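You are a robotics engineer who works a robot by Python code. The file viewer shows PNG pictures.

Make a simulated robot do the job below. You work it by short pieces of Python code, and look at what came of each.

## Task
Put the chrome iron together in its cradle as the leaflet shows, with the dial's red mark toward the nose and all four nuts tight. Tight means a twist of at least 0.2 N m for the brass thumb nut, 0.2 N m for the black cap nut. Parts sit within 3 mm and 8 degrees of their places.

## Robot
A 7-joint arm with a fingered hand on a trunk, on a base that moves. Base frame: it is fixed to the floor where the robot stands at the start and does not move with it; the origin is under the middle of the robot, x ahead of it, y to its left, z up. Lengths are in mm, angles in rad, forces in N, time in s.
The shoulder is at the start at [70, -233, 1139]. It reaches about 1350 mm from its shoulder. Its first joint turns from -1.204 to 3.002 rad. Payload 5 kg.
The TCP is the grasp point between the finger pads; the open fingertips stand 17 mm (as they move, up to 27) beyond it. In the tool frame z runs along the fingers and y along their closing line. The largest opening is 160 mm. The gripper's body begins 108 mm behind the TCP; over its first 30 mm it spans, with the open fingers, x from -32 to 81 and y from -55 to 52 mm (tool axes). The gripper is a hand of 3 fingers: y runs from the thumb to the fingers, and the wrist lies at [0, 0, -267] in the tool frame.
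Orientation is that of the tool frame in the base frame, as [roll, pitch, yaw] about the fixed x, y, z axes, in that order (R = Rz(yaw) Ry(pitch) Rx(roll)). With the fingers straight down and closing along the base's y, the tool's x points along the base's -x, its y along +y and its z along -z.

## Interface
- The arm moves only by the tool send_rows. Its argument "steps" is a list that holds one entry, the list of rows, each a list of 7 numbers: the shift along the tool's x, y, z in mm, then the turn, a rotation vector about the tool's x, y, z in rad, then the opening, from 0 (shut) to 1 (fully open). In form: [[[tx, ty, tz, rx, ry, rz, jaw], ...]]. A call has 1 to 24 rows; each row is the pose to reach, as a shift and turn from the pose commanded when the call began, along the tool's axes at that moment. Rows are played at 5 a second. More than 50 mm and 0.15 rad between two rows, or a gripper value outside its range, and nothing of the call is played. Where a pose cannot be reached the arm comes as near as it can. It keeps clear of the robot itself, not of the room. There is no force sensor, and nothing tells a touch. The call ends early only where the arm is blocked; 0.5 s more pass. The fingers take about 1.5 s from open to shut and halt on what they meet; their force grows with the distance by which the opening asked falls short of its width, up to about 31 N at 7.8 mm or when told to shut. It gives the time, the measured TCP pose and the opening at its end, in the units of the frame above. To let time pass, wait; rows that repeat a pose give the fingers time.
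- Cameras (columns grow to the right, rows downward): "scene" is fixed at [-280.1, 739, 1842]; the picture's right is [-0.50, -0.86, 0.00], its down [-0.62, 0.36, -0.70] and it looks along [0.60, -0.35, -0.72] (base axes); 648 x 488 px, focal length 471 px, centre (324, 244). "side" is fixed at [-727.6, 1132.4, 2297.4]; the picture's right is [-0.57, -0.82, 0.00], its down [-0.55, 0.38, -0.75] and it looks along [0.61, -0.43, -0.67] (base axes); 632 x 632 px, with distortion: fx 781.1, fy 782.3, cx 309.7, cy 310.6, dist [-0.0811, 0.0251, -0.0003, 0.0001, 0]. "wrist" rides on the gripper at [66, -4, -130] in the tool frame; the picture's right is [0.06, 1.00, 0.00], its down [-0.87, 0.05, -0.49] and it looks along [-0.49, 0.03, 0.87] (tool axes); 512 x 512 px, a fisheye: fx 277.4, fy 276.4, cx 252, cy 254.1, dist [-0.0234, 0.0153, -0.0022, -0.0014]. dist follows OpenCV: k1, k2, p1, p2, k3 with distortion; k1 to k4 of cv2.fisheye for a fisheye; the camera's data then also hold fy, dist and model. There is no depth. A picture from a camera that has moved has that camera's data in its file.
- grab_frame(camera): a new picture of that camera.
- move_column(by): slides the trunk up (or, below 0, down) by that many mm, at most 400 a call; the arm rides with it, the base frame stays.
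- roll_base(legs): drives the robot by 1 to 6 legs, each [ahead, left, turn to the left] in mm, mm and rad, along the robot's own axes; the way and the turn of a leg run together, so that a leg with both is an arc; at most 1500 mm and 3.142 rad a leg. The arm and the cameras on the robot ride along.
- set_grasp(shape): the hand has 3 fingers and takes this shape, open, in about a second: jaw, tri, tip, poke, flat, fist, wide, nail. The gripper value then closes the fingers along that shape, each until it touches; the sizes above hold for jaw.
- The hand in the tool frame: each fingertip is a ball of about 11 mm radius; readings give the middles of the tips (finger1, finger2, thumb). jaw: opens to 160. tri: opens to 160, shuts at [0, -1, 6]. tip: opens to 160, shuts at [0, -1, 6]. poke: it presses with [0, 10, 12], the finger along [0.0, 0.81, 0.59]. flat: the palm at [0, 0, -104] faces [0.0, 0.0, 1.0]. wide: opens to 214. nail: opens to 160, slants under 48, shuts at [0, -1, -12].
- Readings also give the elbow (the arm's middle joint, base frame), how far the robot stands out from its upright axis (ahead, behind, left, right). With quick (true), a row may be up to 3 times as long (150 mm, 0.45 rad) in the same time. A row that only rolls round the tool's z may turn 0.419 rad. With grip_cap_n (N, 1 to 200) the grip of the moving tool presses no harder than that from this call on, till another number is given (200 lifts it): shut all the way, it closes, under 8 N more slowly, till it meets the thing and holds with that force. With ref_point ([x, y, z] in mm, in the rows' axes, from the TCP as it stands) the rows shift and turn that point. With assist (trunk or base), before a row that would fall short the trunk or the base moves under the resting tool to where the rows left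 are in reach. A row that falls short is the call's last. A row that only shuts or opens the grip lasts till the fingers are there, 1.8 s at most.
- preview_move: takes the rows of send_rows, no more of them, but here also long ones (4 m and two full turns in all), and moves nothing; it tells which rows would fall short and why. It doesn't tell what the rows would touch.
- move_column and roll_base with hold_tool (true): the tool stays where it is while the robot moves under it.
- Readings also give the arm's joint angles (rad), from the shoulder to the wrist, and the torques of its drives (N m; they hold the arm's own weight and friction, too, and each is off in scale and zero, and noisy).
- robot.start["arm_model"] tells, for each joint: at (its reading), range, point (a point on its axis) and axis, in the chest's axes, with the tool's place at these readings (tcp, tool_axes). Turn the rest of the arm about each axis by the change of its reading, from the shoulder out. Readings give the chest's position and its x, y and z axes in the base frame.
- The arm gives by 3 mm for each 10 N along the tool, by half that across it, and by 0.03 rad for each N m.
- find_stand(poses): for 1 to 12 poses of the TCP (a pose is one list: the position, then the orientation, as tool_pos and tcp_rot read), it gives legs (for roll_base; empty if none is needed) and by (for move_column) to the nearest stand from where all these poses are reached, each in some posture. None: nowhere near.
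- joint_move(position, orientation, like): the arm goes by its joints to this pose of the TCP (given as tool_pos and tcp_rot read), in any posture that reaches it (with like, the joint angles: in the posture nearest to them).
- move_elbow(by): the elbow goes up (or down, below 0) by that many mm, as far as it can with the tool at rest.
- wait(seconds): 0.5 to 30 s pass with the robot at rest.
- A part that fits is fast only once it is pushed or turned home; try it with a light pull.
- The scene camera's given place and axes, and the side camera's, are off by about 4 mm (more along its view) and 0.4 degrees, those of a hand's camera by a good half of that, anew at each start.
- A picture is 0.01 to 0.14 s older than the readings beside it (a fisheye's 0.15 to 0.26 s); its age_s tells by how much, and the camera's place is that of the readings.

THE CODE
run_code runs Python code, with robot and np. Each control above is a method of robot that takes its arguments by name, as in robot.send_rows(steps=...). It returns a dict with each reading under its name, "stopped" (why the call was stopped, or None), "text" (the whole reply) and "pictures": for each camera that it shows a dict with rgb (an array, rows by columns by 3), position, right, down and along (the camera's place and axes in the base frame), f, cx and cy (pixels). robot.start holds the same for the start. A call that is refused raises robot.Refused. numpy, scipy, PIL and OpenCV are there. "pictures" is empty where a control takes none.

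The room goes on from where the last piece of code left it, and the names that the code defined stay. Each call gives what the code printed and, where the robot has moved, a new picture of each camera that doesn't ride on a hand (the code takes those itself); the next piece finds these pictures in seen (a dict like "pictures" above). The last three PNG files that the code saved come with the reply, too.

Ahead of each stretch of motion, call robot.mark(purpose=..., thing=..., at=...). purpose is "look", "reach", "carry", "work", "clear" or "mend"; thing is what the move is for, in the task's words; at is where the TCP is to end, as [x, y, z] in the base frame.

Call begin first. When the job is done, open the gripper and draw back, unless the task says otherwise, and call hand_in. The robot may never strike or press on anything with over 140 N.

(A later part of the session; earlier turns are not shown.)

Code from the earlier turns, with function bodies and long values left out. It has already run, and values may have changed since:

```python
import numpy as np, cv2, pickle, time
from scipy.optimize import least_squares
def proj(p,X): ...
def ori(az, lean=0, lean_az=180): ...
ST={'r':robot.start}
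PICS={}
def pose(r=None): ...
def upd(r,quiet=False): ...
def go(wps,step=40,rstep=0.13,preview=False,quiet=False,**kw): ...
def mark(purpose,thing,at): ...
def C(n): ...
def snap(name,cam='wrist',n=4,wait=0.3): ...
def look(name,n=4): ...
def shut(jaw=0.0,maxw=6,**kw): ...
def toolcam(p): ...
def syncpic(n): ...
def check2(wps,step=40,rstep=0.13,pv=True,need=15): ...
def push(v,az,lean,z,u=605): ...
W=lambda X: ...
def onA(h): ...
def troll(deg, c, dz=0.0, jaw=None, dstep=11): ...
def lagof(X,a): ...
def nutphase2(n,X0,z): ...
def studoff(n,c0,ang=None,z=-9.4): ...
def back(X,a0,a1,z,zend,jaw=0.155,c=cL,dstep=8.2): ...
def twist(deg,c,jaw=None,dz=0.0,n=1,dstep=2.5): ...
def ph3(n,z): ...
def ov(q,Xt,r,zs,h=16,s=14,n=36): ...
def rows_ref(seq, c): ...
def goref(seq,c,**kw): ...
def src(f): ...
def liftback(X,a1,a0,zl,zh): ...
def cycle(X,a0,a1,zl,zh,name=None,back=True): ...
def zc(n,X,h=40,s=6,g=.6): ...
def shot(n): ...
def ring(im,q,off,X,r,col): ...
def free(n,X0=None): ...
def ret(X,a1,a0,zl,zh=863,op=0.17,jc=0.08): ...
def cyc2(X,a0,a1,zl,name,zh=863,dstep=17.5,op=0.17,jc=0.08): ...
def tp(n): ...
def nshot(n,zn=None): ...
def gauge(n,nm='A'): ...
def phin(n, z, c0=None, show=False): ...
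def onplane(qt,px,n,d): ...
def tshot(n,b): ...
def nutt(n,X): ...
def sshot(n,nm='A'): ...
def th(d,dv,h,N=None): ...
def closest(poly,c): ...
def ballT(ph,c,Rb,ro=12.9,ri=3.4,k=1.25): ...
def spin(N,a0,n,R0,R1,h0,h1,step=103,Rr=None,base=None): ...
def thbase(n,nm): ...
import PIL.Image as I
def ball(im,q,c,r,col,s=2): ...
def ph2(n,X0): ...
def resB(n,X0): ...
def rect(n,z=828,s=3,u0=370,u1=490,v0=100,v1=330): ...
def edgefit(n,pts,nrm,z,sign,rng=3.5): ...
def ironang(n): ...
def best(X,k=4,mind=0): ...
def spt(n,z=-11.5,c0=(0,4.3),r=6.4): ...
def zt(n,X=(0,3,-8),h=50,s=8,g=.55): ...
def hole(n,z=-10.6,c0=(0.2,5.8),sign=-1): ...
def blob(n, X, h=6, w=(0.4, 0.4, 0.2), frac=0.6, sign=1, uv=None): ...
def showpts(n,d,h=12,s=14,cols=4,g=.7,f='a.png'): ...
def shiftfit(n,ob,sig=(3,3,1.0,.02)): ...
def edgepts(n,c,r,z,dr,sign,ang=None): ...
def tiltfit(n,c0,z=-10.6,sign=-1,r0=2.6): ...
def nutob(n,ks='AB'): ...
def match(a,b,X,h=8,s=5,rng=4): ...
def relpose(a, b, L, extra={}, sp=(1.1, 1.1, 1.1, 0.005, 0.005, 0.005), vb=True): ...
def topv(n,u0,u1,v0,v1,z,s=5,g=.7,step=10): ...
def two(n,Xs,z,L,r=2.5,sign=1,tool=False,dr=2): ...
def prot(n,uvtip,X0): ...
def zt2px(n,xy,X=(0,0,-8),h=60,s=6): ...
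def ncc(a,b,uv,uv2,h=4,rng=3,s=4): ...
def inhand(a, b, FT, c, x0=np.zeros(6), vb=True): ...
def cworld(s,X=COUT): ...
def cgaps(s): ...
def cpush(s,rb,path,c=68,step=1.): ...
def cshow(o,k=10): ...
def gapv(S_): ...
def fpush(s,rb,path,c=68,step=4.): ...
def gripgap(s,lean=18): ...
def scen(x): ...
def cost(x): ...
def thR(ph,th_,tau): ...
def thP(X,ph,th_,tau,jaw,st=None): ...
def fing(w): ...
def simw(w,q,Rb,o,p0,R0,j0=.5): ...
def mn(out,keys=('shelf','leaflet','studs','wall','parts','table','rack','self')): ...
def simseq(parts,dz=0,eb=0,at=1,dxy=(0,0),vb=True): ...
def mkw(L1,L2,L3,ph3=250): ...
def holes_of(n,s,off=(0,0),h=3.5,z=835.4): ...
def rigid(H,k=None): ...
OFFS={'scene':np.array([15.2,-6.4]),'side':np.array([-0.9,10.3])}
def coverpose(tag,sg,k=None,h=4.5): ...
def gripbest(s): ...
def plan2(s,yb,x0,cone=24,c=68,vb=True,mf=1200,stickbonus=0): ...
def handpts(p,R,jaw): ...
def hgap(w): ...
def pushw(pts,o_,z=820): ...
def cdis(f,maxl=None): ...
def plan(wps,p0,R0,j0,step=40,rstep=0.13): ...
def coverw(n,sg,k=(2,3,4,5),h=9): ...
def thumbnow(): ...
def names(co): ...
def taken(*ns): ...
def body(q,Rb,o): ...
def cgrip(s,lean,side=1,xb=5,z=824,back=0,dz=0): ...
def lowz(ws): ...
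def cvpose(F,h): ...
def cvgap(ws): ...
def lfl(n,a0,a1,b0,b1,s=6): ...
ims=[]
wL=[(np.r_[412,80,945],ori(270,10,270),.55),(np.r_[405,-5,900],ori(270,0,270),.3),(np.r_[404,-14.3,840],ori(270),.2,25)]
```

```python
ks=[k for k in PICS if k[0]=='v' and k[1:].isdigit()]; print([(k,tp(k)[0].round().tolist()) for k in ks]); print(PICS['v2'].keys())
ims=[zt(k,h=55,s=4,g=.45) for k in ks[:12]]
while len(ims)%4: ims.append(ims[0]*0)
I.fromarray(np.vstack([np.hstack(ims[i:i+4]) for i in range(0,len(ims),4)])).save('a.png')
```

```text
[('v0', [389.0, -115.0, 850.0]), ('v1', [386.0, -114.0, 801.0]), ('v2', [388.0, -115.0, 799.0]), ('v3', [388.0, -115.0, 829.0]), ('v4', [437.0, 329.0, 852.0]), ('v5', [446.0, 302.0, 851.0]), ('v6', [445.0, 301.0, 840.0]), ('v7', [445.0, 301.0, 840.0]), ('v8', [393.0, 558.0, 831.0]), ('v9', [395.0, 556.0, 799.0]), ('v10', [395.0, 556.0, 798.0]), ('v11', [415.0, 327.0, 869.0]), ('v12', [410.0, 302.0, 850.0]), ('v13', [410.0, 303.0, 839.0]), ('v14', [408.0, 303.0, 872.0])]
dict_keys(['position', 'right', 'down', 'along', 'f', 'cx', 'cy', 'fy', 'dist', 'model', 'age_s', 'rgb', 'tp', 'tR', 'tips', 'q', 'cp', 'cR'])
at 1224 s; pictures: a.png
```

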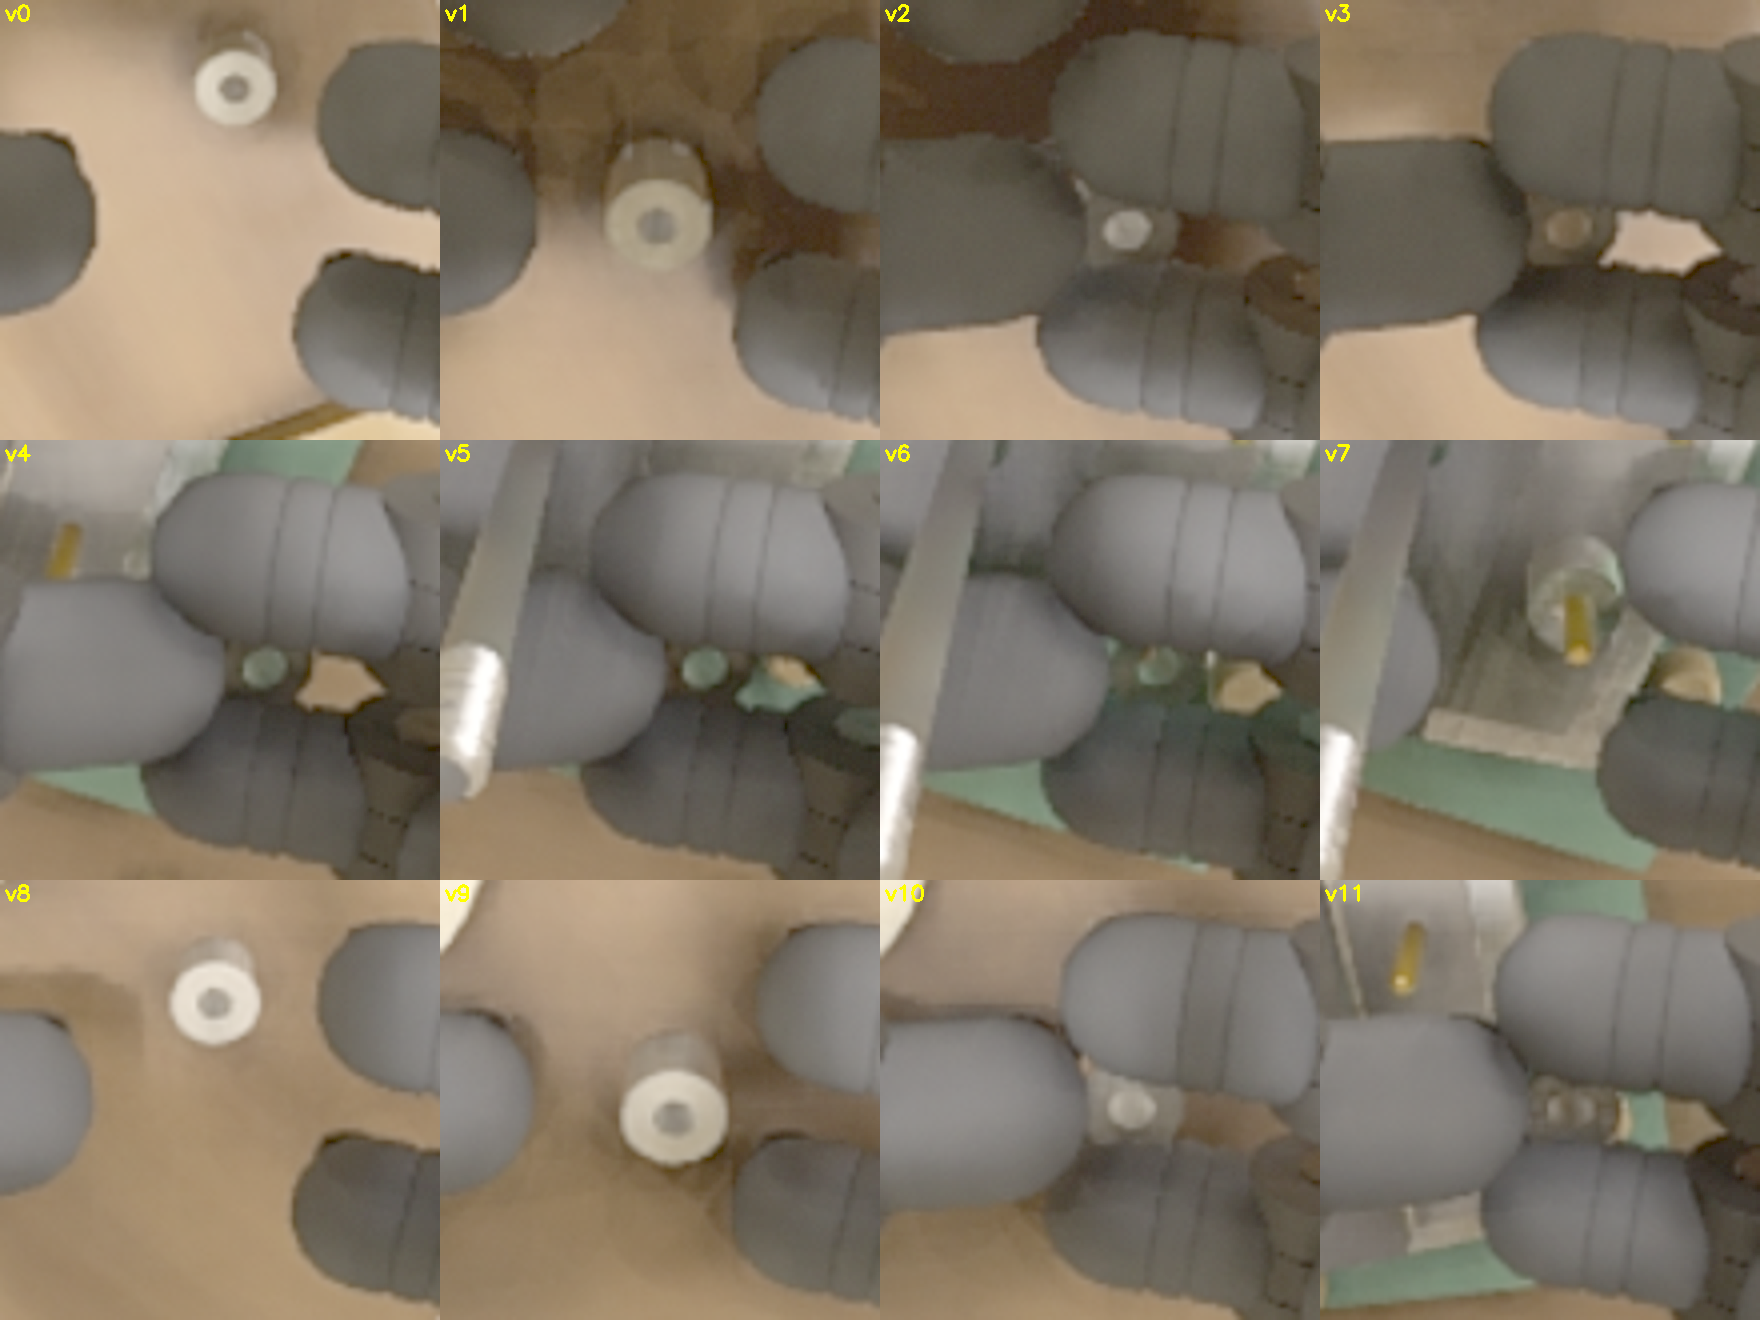

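```python
for k in ('v1','v2','v3','v4','v9','v10','v11','v12','w2','w3','x2'):
    if k in PICS: print(k,PICS[k]['tips'],tp(k)[0].round(1))
print([(k,PICS[k]['tips']) for k in PICS if 'tips' in PICS[k] and PICS[k]['tips'] is not None and len(PICS[k]['tips'])==3 and PICS[k]['tips'][0][2]<-8 and PICS[k]['tips'][0][1]<22 and k[0] not in 'vwx'][:30])
print(robot.start['text'][:1500] if 'text' in robot.start else robot.start.keys())
```

```text
v1 [[14.4, 22.8, -10.7], [-15.3, 22.7, -10.5], [-0.3, -24.2, -12.9]] [ 386.4 -113.7  800.9]
v2 [[15.3, 5.9, -11.9], [-15.3, 4.9, -12.2], [0.0, -11.2, -14.2]] [ 388.3 -115.4  799. ]
v3 [[15.0, 5.5, -11.7], [-15.3, 4.9, -12.2], [0.0, -11.2, -14.2]] [ 387.9 -114.6  829.3]
v4 [[15.2, 2.7, -12.4], [-15.1, 3.6, -11.8], [0.0, -9.4, -14.1]] [436.7 329.  851.9]
v9 [[14.6, 22.5, -11.8], [-15.3, 22.7, -11.9], [0.3, -25.3, -12.6]] [394.6 555.7 798.5]
v10 [[15.3, 7.7, -12.5], [-15.6, 5.7, -11.7], [-0.4, -11.3, -12.8]] [394.5 555.6 798.4]
v11 [[14.3, 6.6, -12.3], [-15.6, 5.7, -11.7], [-0.4, -11.3, -12.8]] [415.2 327.2 869. ]
v12 [[14.3, 6.6, -12.3], [-15.6, 5.7, -11.7], [-0.4, -11.3, -12.8]] [409.9 302.1 850.2]
w2 [[15.1, 15.2, -11.8], [-14.5, 15.1, -12.0], [0.2, -20.3, -13.0]] [475.1  -0.1 833.7]
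w3 [[15.1, 15.2, -11.8], [-14.5, 15.1, -12.0], [0.2, -20.3, -13.0]] [427.5 308.5 929.6]
x2 [[15.3, 19.1, -11.7], [-15.0, 20.1, -12.3], [0.0, -23.6, -12.8]] [ 700.8 -143.2  833.8]
[('n2', [[15.4, 19.5, -12.9], [-15.1, 22.4, -11.3], [-0.2, -21.1, -12.8]]), ('k1', [[15.0, 15.7, -12.2], [-14.5, 16.0, -12.0], [-0.2, -20.7, -12.9]]), ('k2', [[15.0, 15.7, -12.2], [-14.5, 16.0, -12.0], [-0.2, -20.7, -12.9]]), ('k3', [[15.0, 15.7, -12.2], [-14.5, 16.0, -12.0], [-0.2, -20.7, -12.9]]), ('k4', [[15.0, 15.7, -12.2], [-15.9, 15.3, -12.5], [-0.2, -20.7, -12.9]]), ('k5', [[15.0, 15.7, -12.2], [-15.9, 15.3, -12.5], [-0.2, -20.7, -12.9]]), ('k6', [[15.0, 15.7, -12.2], [-15.9, 15.3, -12.5], [-0.2, -20.7, -12.9]]), ('k7', [[15.0, 15.7, -12.2], [-15.9, 15.3, -12.5], [-0.2, -20.7, -12.9]]), ('k8', [[15.0, 15.7, -12.2], [-15.9, 15.3, -12.5], [-0.2, -20.7, -12.9]]), ('k9', [[14.9, 13.3, -11.1], [-14.4, 14.1, -12.1], [0.0, -19.6, -13.0]]), ('k12', [[15.1, 13.4, -12.0], [-15.2, 15.2, -10.8], [-0.4, -22.1, -12.8]]), ('k13', [[15.1, 12.2, -12.3], [-14.6, 16.0, -11.1], [1.1, -22.0, -13.8]]), ('k14', [[15.2, 13.6, -12.1], [-15.3, 14.2, -12.3], [0.6, -19.9, -14.4]]), ('k15', [[15.0, 12.9, -12.7], [-14.6, 13.5, -12.0], [-0.5, -18.9, -14.2]]), ('k22', [[14.7, 12.3, -12.3], [-15.6, 11.7, -11.6], [0.4, -19.9, -14.1]]), ('k23', [[15.3, 11.0, -12.7], [-14.6, 14.5, -12.5], [0.4, -19.9, -14.1]]), ('k24', [[14.8, 12.2, -12.2], [-15.6, 12.4, -11.5], [-0.1, -12.5, -13.1]]), ('k26', [[15.3, 15.3, -11.2], [-15.0, 15.4, -12.8], [0.1, -21.2, -12.4]]), ('k27', [[15.3, 15.3, -11.2], [-15.0, 15.4, -12.8], [0.1, -21.2, -12.4]]), ('k28', [[15.2, 13.9, -12.4], [-15.0, 15.4, -12.8], [0.1, -21.2, -12.4]]), ('k29', [[15.2, 13.9, -12.4], [-15.0, 15.4, -12.8], [0.1, -21.2, -12.4]]), ('k30', [[15.2, 13.9, -12.4], [-15.0, 15.4,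 -12.8], [0.1, -21.2, -12.4]]), ('k31', [[14.6, 12.6, -11.8], [-15.0, 15.4, -12.8], [0.5, -19.8, -13.0]]), ('k37', [[15.2, 10.2, -13.3], [-14.7, 10.4, -11.3], [0.4, -15.0, -14.7]]), ('k38', [[15.1, 8.3, -12.3], [-14.7, 10.4, -11.3], [0.8, -13.7, -13.5]]), ('k41', [[14.8, 0.2, -17.5], [-14.8, 14.4, -9.5], [0.2, -11.9, -16.8]]), ('k43', [[14.7, 13.2, -10.3], [-14.5, -1.7, -16.7], [-0.2, -14.9, -14.8]]), ('k45', [[15.1, 9.8, -11.3], [-15.7, 4.3, -13.3], [0.1, -14.3, -15.2]]), ('k47', [[15.2, 14.5, -12.6], [-14.7, 16.4, -12.5], [-0.4, -19.2, -14.4]]), ('k48', [[15.2, 7.9, -15.8], [-14.6, 12.9, -12.1], [0.2, -16.4, -16.6]])]
clock: 0.0
tool_pos: [723.1, -571.0, 1173.7]
tcp_rot: [3.141, -0.001, 3.14]
opening: 159.9
shape: jaw
fingertips: [[15.3, 89.3, 7.2], [-14.7, 90.4, 6.9], [-1.0, -91.8, 4.8]]
joint angles: [-0.349, 2.562, 0.18, 1.552, -1.187, 0.908, 0.452]
joint torques: [36.75, 25.84, 10.64, -13.88, 0.0, 0.01, 0.09]
elbow: [263.9, -534.3, 1569.0]
trunk travel left (down, up): [-529.0, 411.0]
robot x, y, heading: [-0.5, 1.3, -0.0]
stands out: [780.0, 280.0, 280.0, 677.0]
chest position: [3.8, -5.7, 1138.6]
chest axes: [[1.0, 0.0, -0.0035], [0.0, 1.0, 0.0048], [0.0035, -0.0048, 1.0]]
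at 1224 s; pictures: none, as the robot has not moved
```

```python
syncpic('z1')
Rv=ori(270)
go([(np.r_[402.9,-14.5,820],Rv,.19,12),(np.r_[402.9,-14.5,809.8],Rv,.18,5)])
look('z2'); print(ST['r']['fingertips'])
LB=[(373,-35,809.4,6),(428,-35,809.4,6),(397,-14.5,819,8),(385,-150,812,14),(406,41,830,8),(388,41,830,8),(372.2,114,810,6),(482,113.7,810,6)]
f=relpose('z1','z2',LB); print(f([396.9,-14.5,819]).round(2),f([396.9,-14.5,809.3]).round(2))
I.fromarray(zt('z2',h=55,s=8,g=.5)).save('a.png')
```

```text
t 1224.8 p [405.5  -15.06 809.3 ] az 270.16 z [0.001, -0.002, -1.0] open 29.1 stop None
   q [0.693, 2.265, -1.665, 2.325, -0.623, -0.094, -0.431] elb [ 297. -234. 1521.] chest z 1268.3 tq [-9.78, 33.27, 8.89, -0.05, 0.02, -0.2, 0.2]
   meas-cmd [ 2.6  -0.56 -0.5 ] [-0.11 -0.03  0.16]
[[15.0, 24.7, -11.9], [-14.5, 24.8, -11.6], [-0.7, -26.5, -13.2]]
dp [-1.73  0.8  -0.13] [-0.41  0.1   0.03] res [[-0.3, 0.1], [0.6, -0.1], [-0.2, 0.2], [0.1, -0.1], [-0.2, 0.0], [0.3, -0.2]] [0.93, 0.86, 0.9, 0.85, 0.91, 0.78]
[ 0.32  6.57 -9.52] [0.23 6.56 0.18]
at 1225 s; pictures: scene, side, a.png
```

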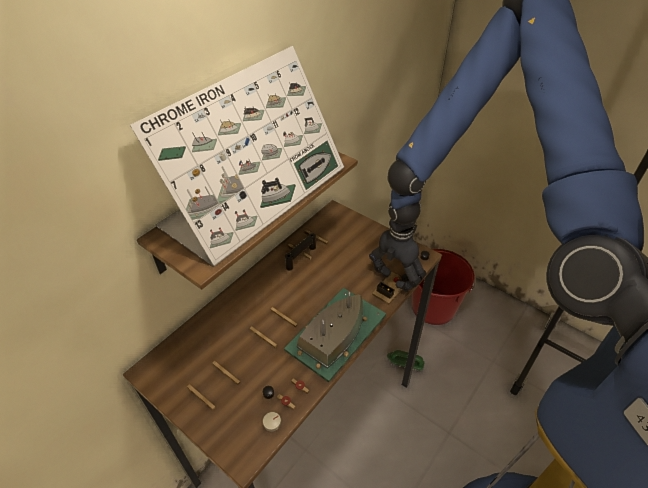

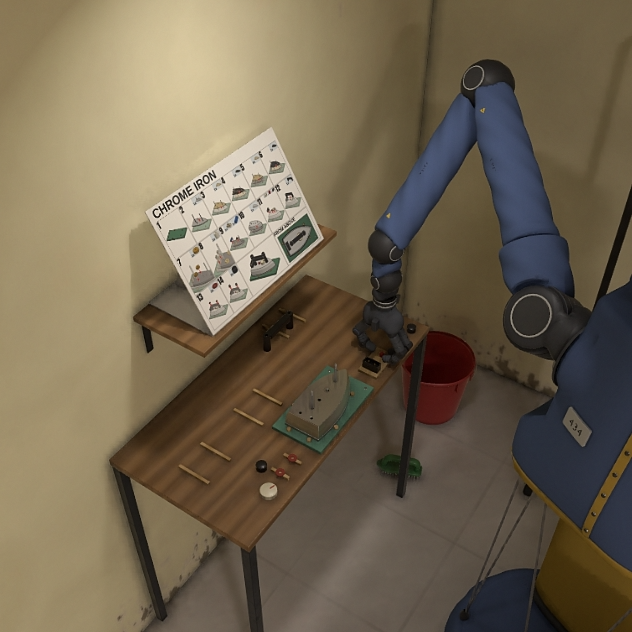

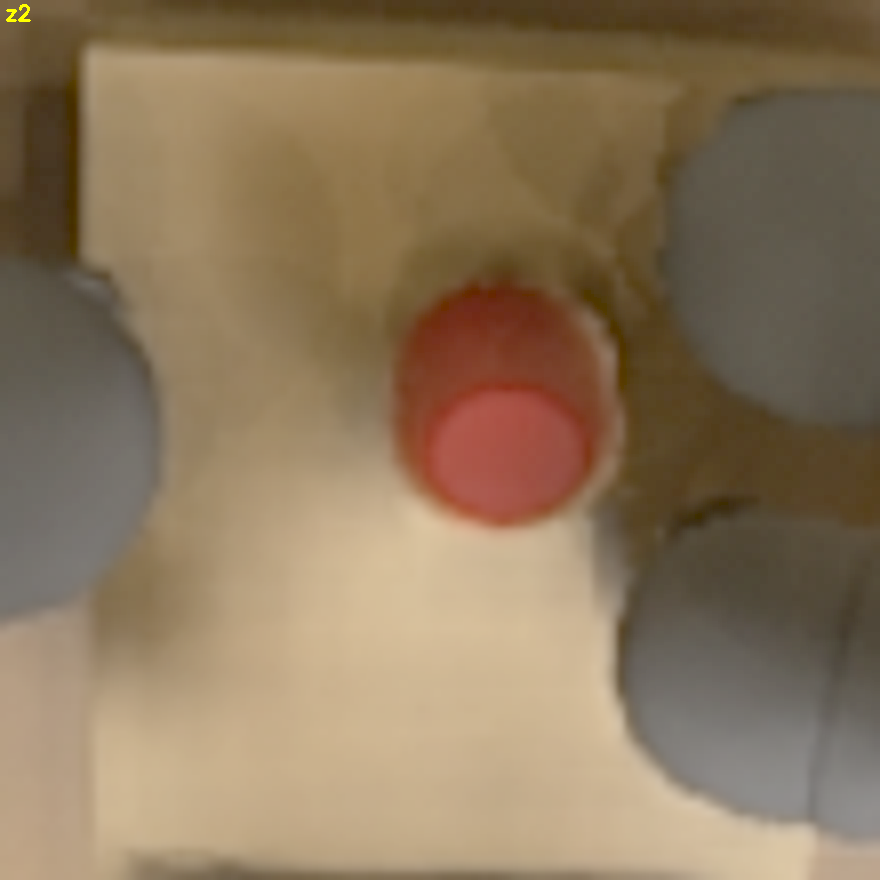

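```python
go([(ST['cp']+[-0.3,0,-0.5],ST['cR'],.18)],quiet=True)
shut(0.0,grip_cap_n=4)
look('z3'); print(ST['r']['fingertips'],ST['r']['opening'])
I.fromarray(zt('z3',h=55,s=8,g=.5)).save('a.png')
```

```text
shut [0.0, 0.0] [[15.0, 8.7, -12.1], [-14.7, 6.5, -12.0], [0.1, -12.8, -12.2]] tq [-9.59, 32.21, 9.25, -1.69, 0.12, -0.2, 0.09]
[[15.0, 8.7, -12.1], [-14.7, 6.5, -12.0], [0.1, -12.8, -12.2]] 0.0
at 1228 s; pictures: scene, side, a.png
```

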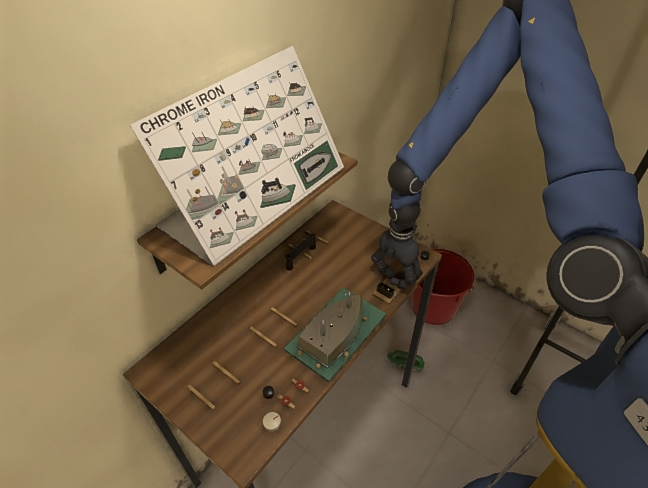

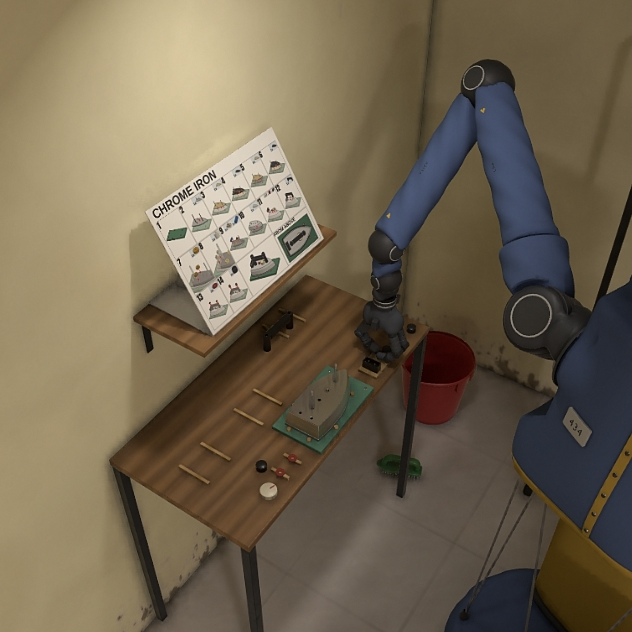

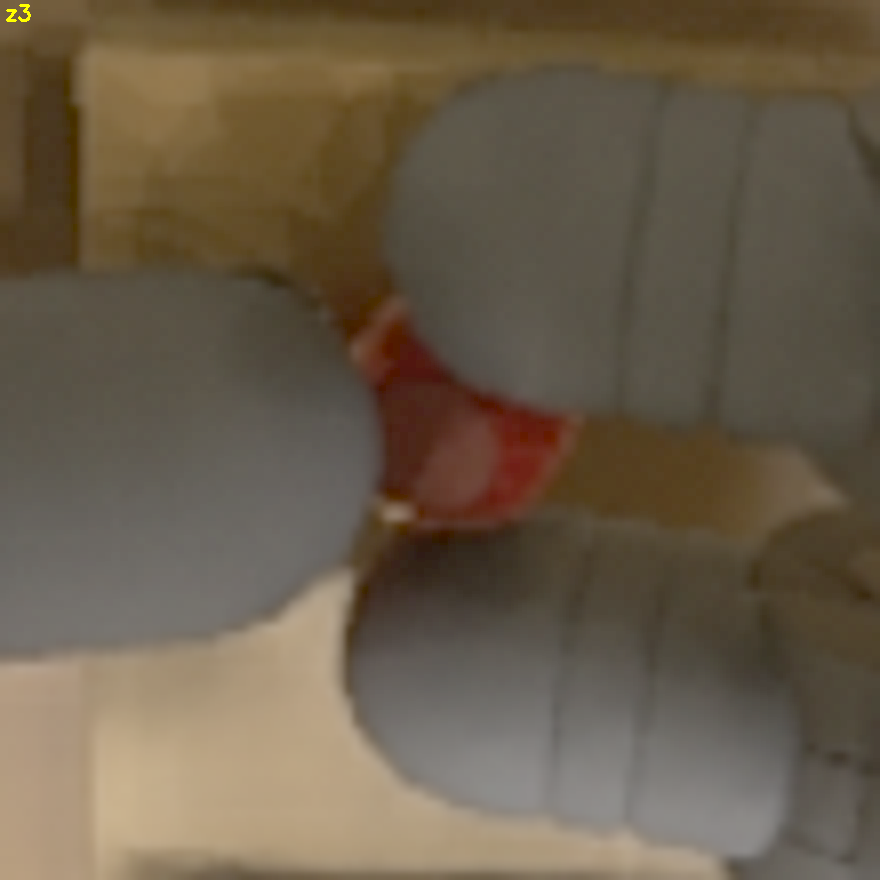

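```python
mark('carry','red lamp',[428,247,856])
go([(ST['cp']+[0,0,4],ST['cR'],0.,2)])
look('z4'); print(ST['r']['fingertips'])
f=relpose('z1','z4',LB); print(f([396.9,-14.5,809.3]).round(2))
I.fromarray(np.hstack([zt(n,h=32,s=12,g=.5) for n in ('z3','z4')])).save('a.png')
```

```text
t 1229.0 p [405.55 -15.19 813.3 ] az 270.16 z [-0.001, -0.004, -1.0] open 0.0 stop None
   q [0.691, 2.271, -1.658, 2.328, -0.627, -0.089, -0.428] elb [ 292. -233. 1524.] chest z 1268.3 tq [-10.22, 31.76, 9.18, -0.82, -0.08, -0.02, 0.07]
   meas-cmd [ 2.95 -0.69  0.  ] [-0.23  0.03  0.16]
[[15.0, 8.7, -12.1], [-14.7, 6.5, -12.0], [0.1, -12.8, -12.2]]
dp [-1.92  0.72 -0.28] [-0.33 -0.05  0.01] res [[0.1, 0.0], [-0.1, 0.2], [0.0, 0.0], [0.0, -0.3]] [0.8, 0.91, 0.9, 0.89]
[0.08 6.77 3.71]
at 1230 s; pictures: scene, side, a.png
```

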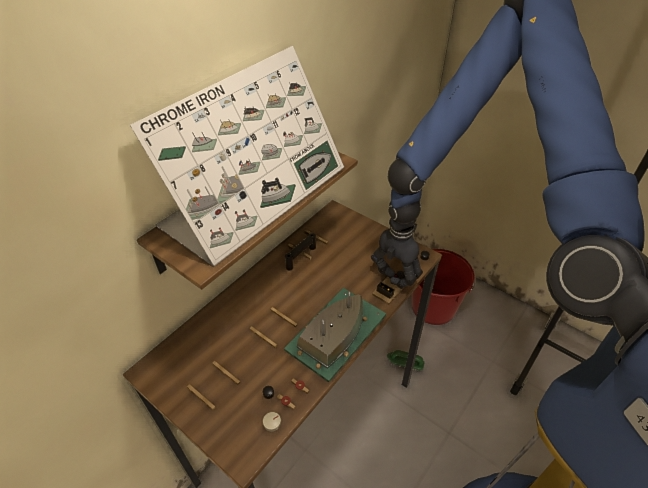

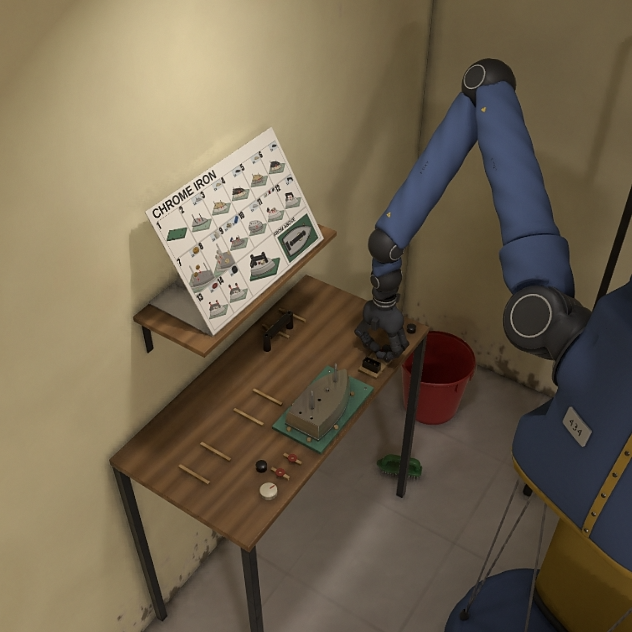

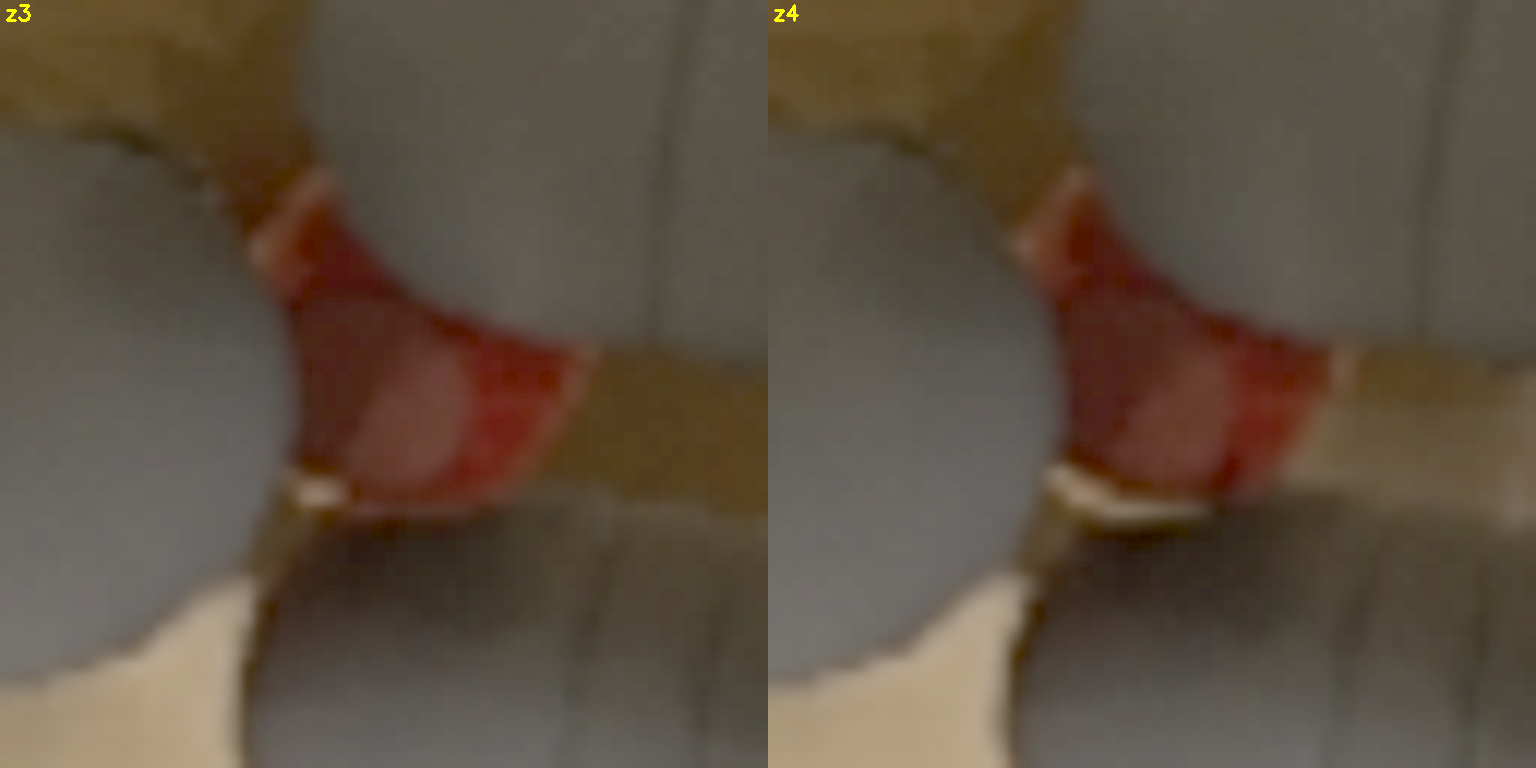

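```python
go([(ST['cp']+[0,0,18],ST['cR'],0.,5)])
look('z5'); print(ST['r']['fingertips'])
I.fromarray(np.hstack([zt(n,h=32,s=12,g=.5) for n in ('z4','z5')])).save('a.png')
I.fromarray(zt('z5',h=80,s=6,g=.6)).save('b.png')
snap('z5s','scene',n=8,wait=0); snap('z5d','side',n=8,wait=0); ims=[]
for n,off in (('z5s',-OFFS['scene']),('z5d',-OFFS['side'])):
    u=np.ravel(proj(C(n),np.r_[np.array([398,-14])+off,825.])); im=np.array(I.fromarray(PICS[n]['rgb']).crop((u[0]-30,u[1]-30,u[0]+30,u[1]+30)).resize((720,720),I.BICUBIC)); ims.append((255*(im/255.)**.5).astype(np.uint8))
I.fromarray(np.hstack(ims)).save('c.png')
```

```text
t 1230.6 p [403.39 -15.52 831.7 ] az 270.16 z [0.001, -0.004, -1.0] open 0.0 stop None
   q [0.689, 2.306, -1.627, 2.346, -0.651, -0.061, -0.422] elb [ 277. -240. 1536.] chest z 1265.7 tq [-10.4, 31.01, 8.44, -1.27, -0.04, -0.09, 0.2]
   meas-cmd [ 0.79 -1.02  0.4 ] [-0.23 -0.03  0.16]
[[15.0, 8.7, -12.1], [-14.7, 6.5, -12.0], [0.1, -12.8, -12.2]]
at 1231 s; pictures: scene, side, a.png, b.png, c.png
```

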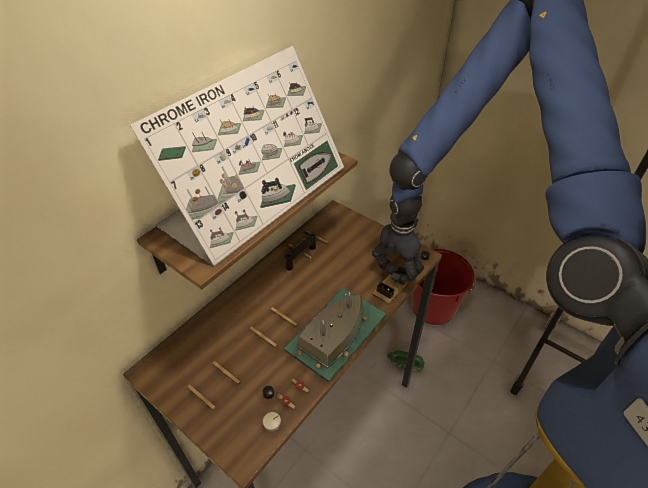

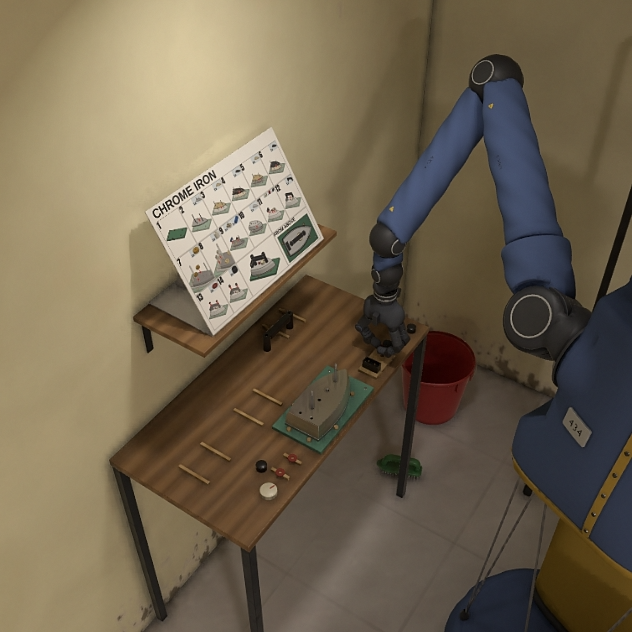

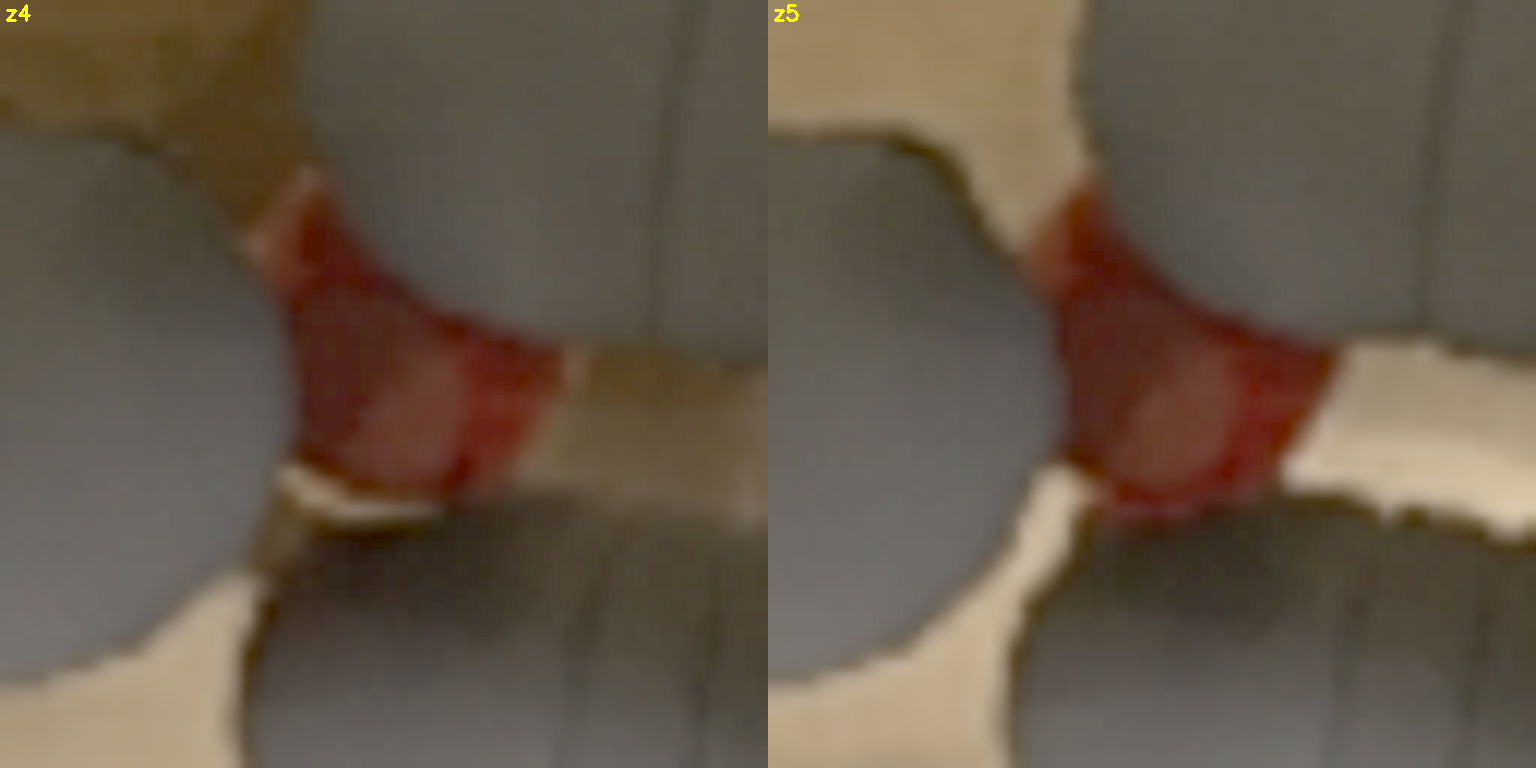

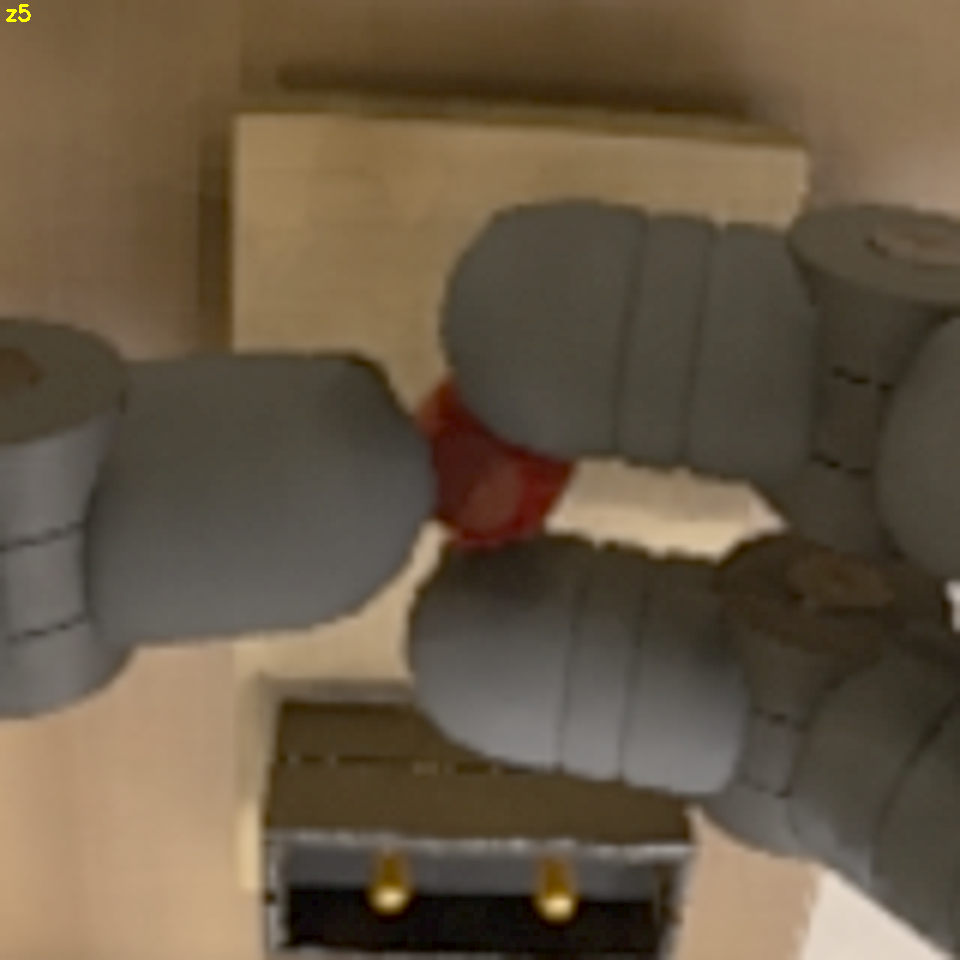

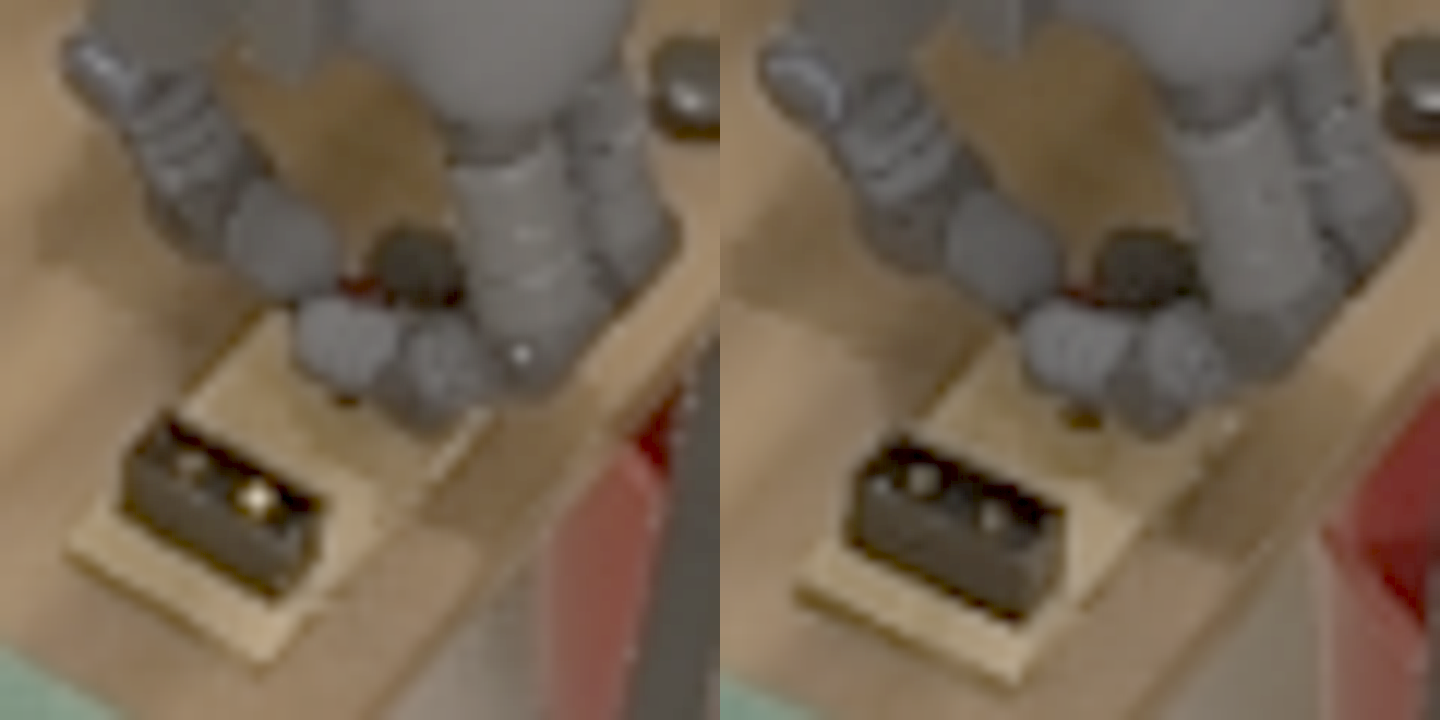

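```python
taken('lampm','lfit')
qt=toolcam(PICS['z5']); u0=np.round(np.ravel(proj(qt,np.array([0,3,-8.]))))-32
px=lambda x,y:u0+(np.array([x,y])+.5)/12-.5
def lampm(x):
    T=np.array([x[0],x[1],x[2]]); a=np.array([np.sin(x[3]),np.sin(x[4]),0]); a[2]=np.sqrt(1-a@a); e1=np.cross(a,[0,1,0]); e1/=np.linalg.norm(e1); e2=np.cross(a,e1); t=np.linspace(0,2*np.pi,90)
    ring_=lambda d,r:np.array([np.ravel(proj(qt,T+a*d+r*(np.cos(k)*e1+np.sin(k)*e2))) for k in t])
    return ring_(0,4.75),ring_(2.7,7),ring_(9.7,7),T,a
sil=[px(572,352),px(545,410),px(516,466),px(258,246),px(288,208),px(316,180)]; top=[px(466,400),px(455,450),px(395,492),px(440,335),px(375,300),px(335,482)]
def res(x):
    r0,r1,r2,T,a=lampm(x); hull=cv2.convexHull(np.vstack([r0,r1,r2]).astype(np.float32))
    return np.r_[[cv2.pointPolygonTest(hull*50,tuple(map(float,p*50)),True)/50/.4 for p in sil],[cv2.pointPolygonTest((r0*50).astype(np.float32),tuple(map(float,p*50)),True)/50/.4 for p in top],(x[2]+11.3)/1,x[3]/.15]
lfit=least_squares(res,[.3,1.3,-11.3,0,.33],diff_step=1e-3,x_scale=[1,1,1,.1,.1]); r0,r1,r2,T,a=lampm(lfit.x); print(lfit.x.round(2),np.degrees(lfit.x[3:]).round(1),lfit.fun.round(1),'base',(T+9.7*a).round(2))
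im=zt('z5',h=32,s=12,g=.5)
for r_,c in ((r0,(0,255,0)),(r1,(0,255,255)),(r2,(255,255,0))): cv2.polylines(im,[((r_-u0+.5)*12-.5).astype(np.int32)],True,c,1)
I.fromarray(im).save('a.png')
```

```text
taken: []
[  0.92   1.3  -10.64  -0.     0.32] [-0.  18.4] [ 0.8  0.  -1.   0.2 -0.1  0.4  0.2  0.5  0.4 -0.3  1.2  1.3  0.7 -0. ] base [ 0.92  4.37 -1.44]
at 1231 s; pictures: a.png
```

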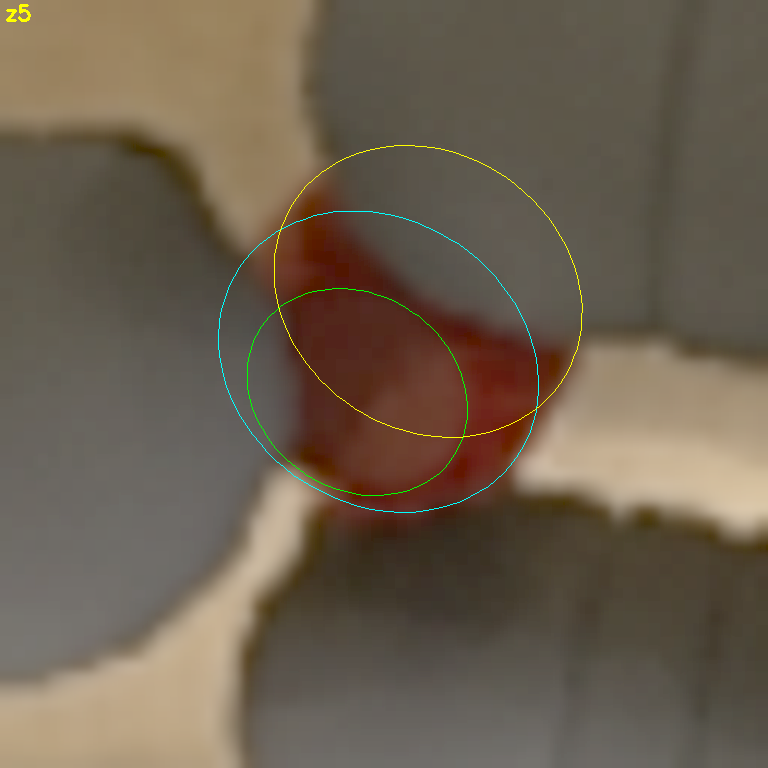

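```python
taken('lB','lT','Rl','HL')
lB=np.array([0.6,4.4,-1.7]); lT=lB+8*np.array([0,.316,.949]); Rl=ori(272,15,182); print(Rl@(lT-lB)/8)
HL=np.array([428.2,246.1,855.2])
syncpic('z5')
w=[(np.r_[405,20,900],ori(270,2,180),0.),(np.r_[418,130,948],ori(271,9,181),0.),(HL+[0,0,88]-Rl@lT,Rl,0.)]
print(lowz(w),w[-1][0]); ok=check2(w+[(HL+[0,0,-5]-Rl@lT,Rl,0.)])
if ok:
    go(w,step=30)
    look('z6')
    I.fromarray(PICS['z6']['rgb']).resize((1024,1024)).save('a.png')
    I.fromarray(np.hstack([zt(n,h=32,s=10,g=.5) for n in ('z5','z6')])).save('b.png')
    I.fromarray(topv('z6',400,460,155,320,855.2,s=6)).save('c.png')
```

```text
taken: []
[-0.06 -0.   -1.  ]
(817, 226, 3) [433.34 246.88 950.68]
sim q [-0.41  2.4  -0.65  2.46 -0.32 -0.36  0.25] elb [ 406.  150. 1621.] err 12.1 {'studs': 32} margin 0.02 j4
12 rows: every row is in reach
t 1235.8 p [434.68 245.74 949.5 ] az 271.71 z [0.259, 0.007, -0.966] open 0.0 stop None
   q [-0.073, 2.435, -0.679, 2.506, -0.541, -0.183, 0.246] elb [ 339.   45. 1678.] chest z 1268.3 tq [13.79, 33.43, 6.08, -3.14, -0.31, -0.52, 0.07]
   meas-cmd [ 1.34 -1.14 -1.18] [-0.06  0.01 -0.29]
at 1236 s; pictures: scene, side, a.png, b.png, c.png
```

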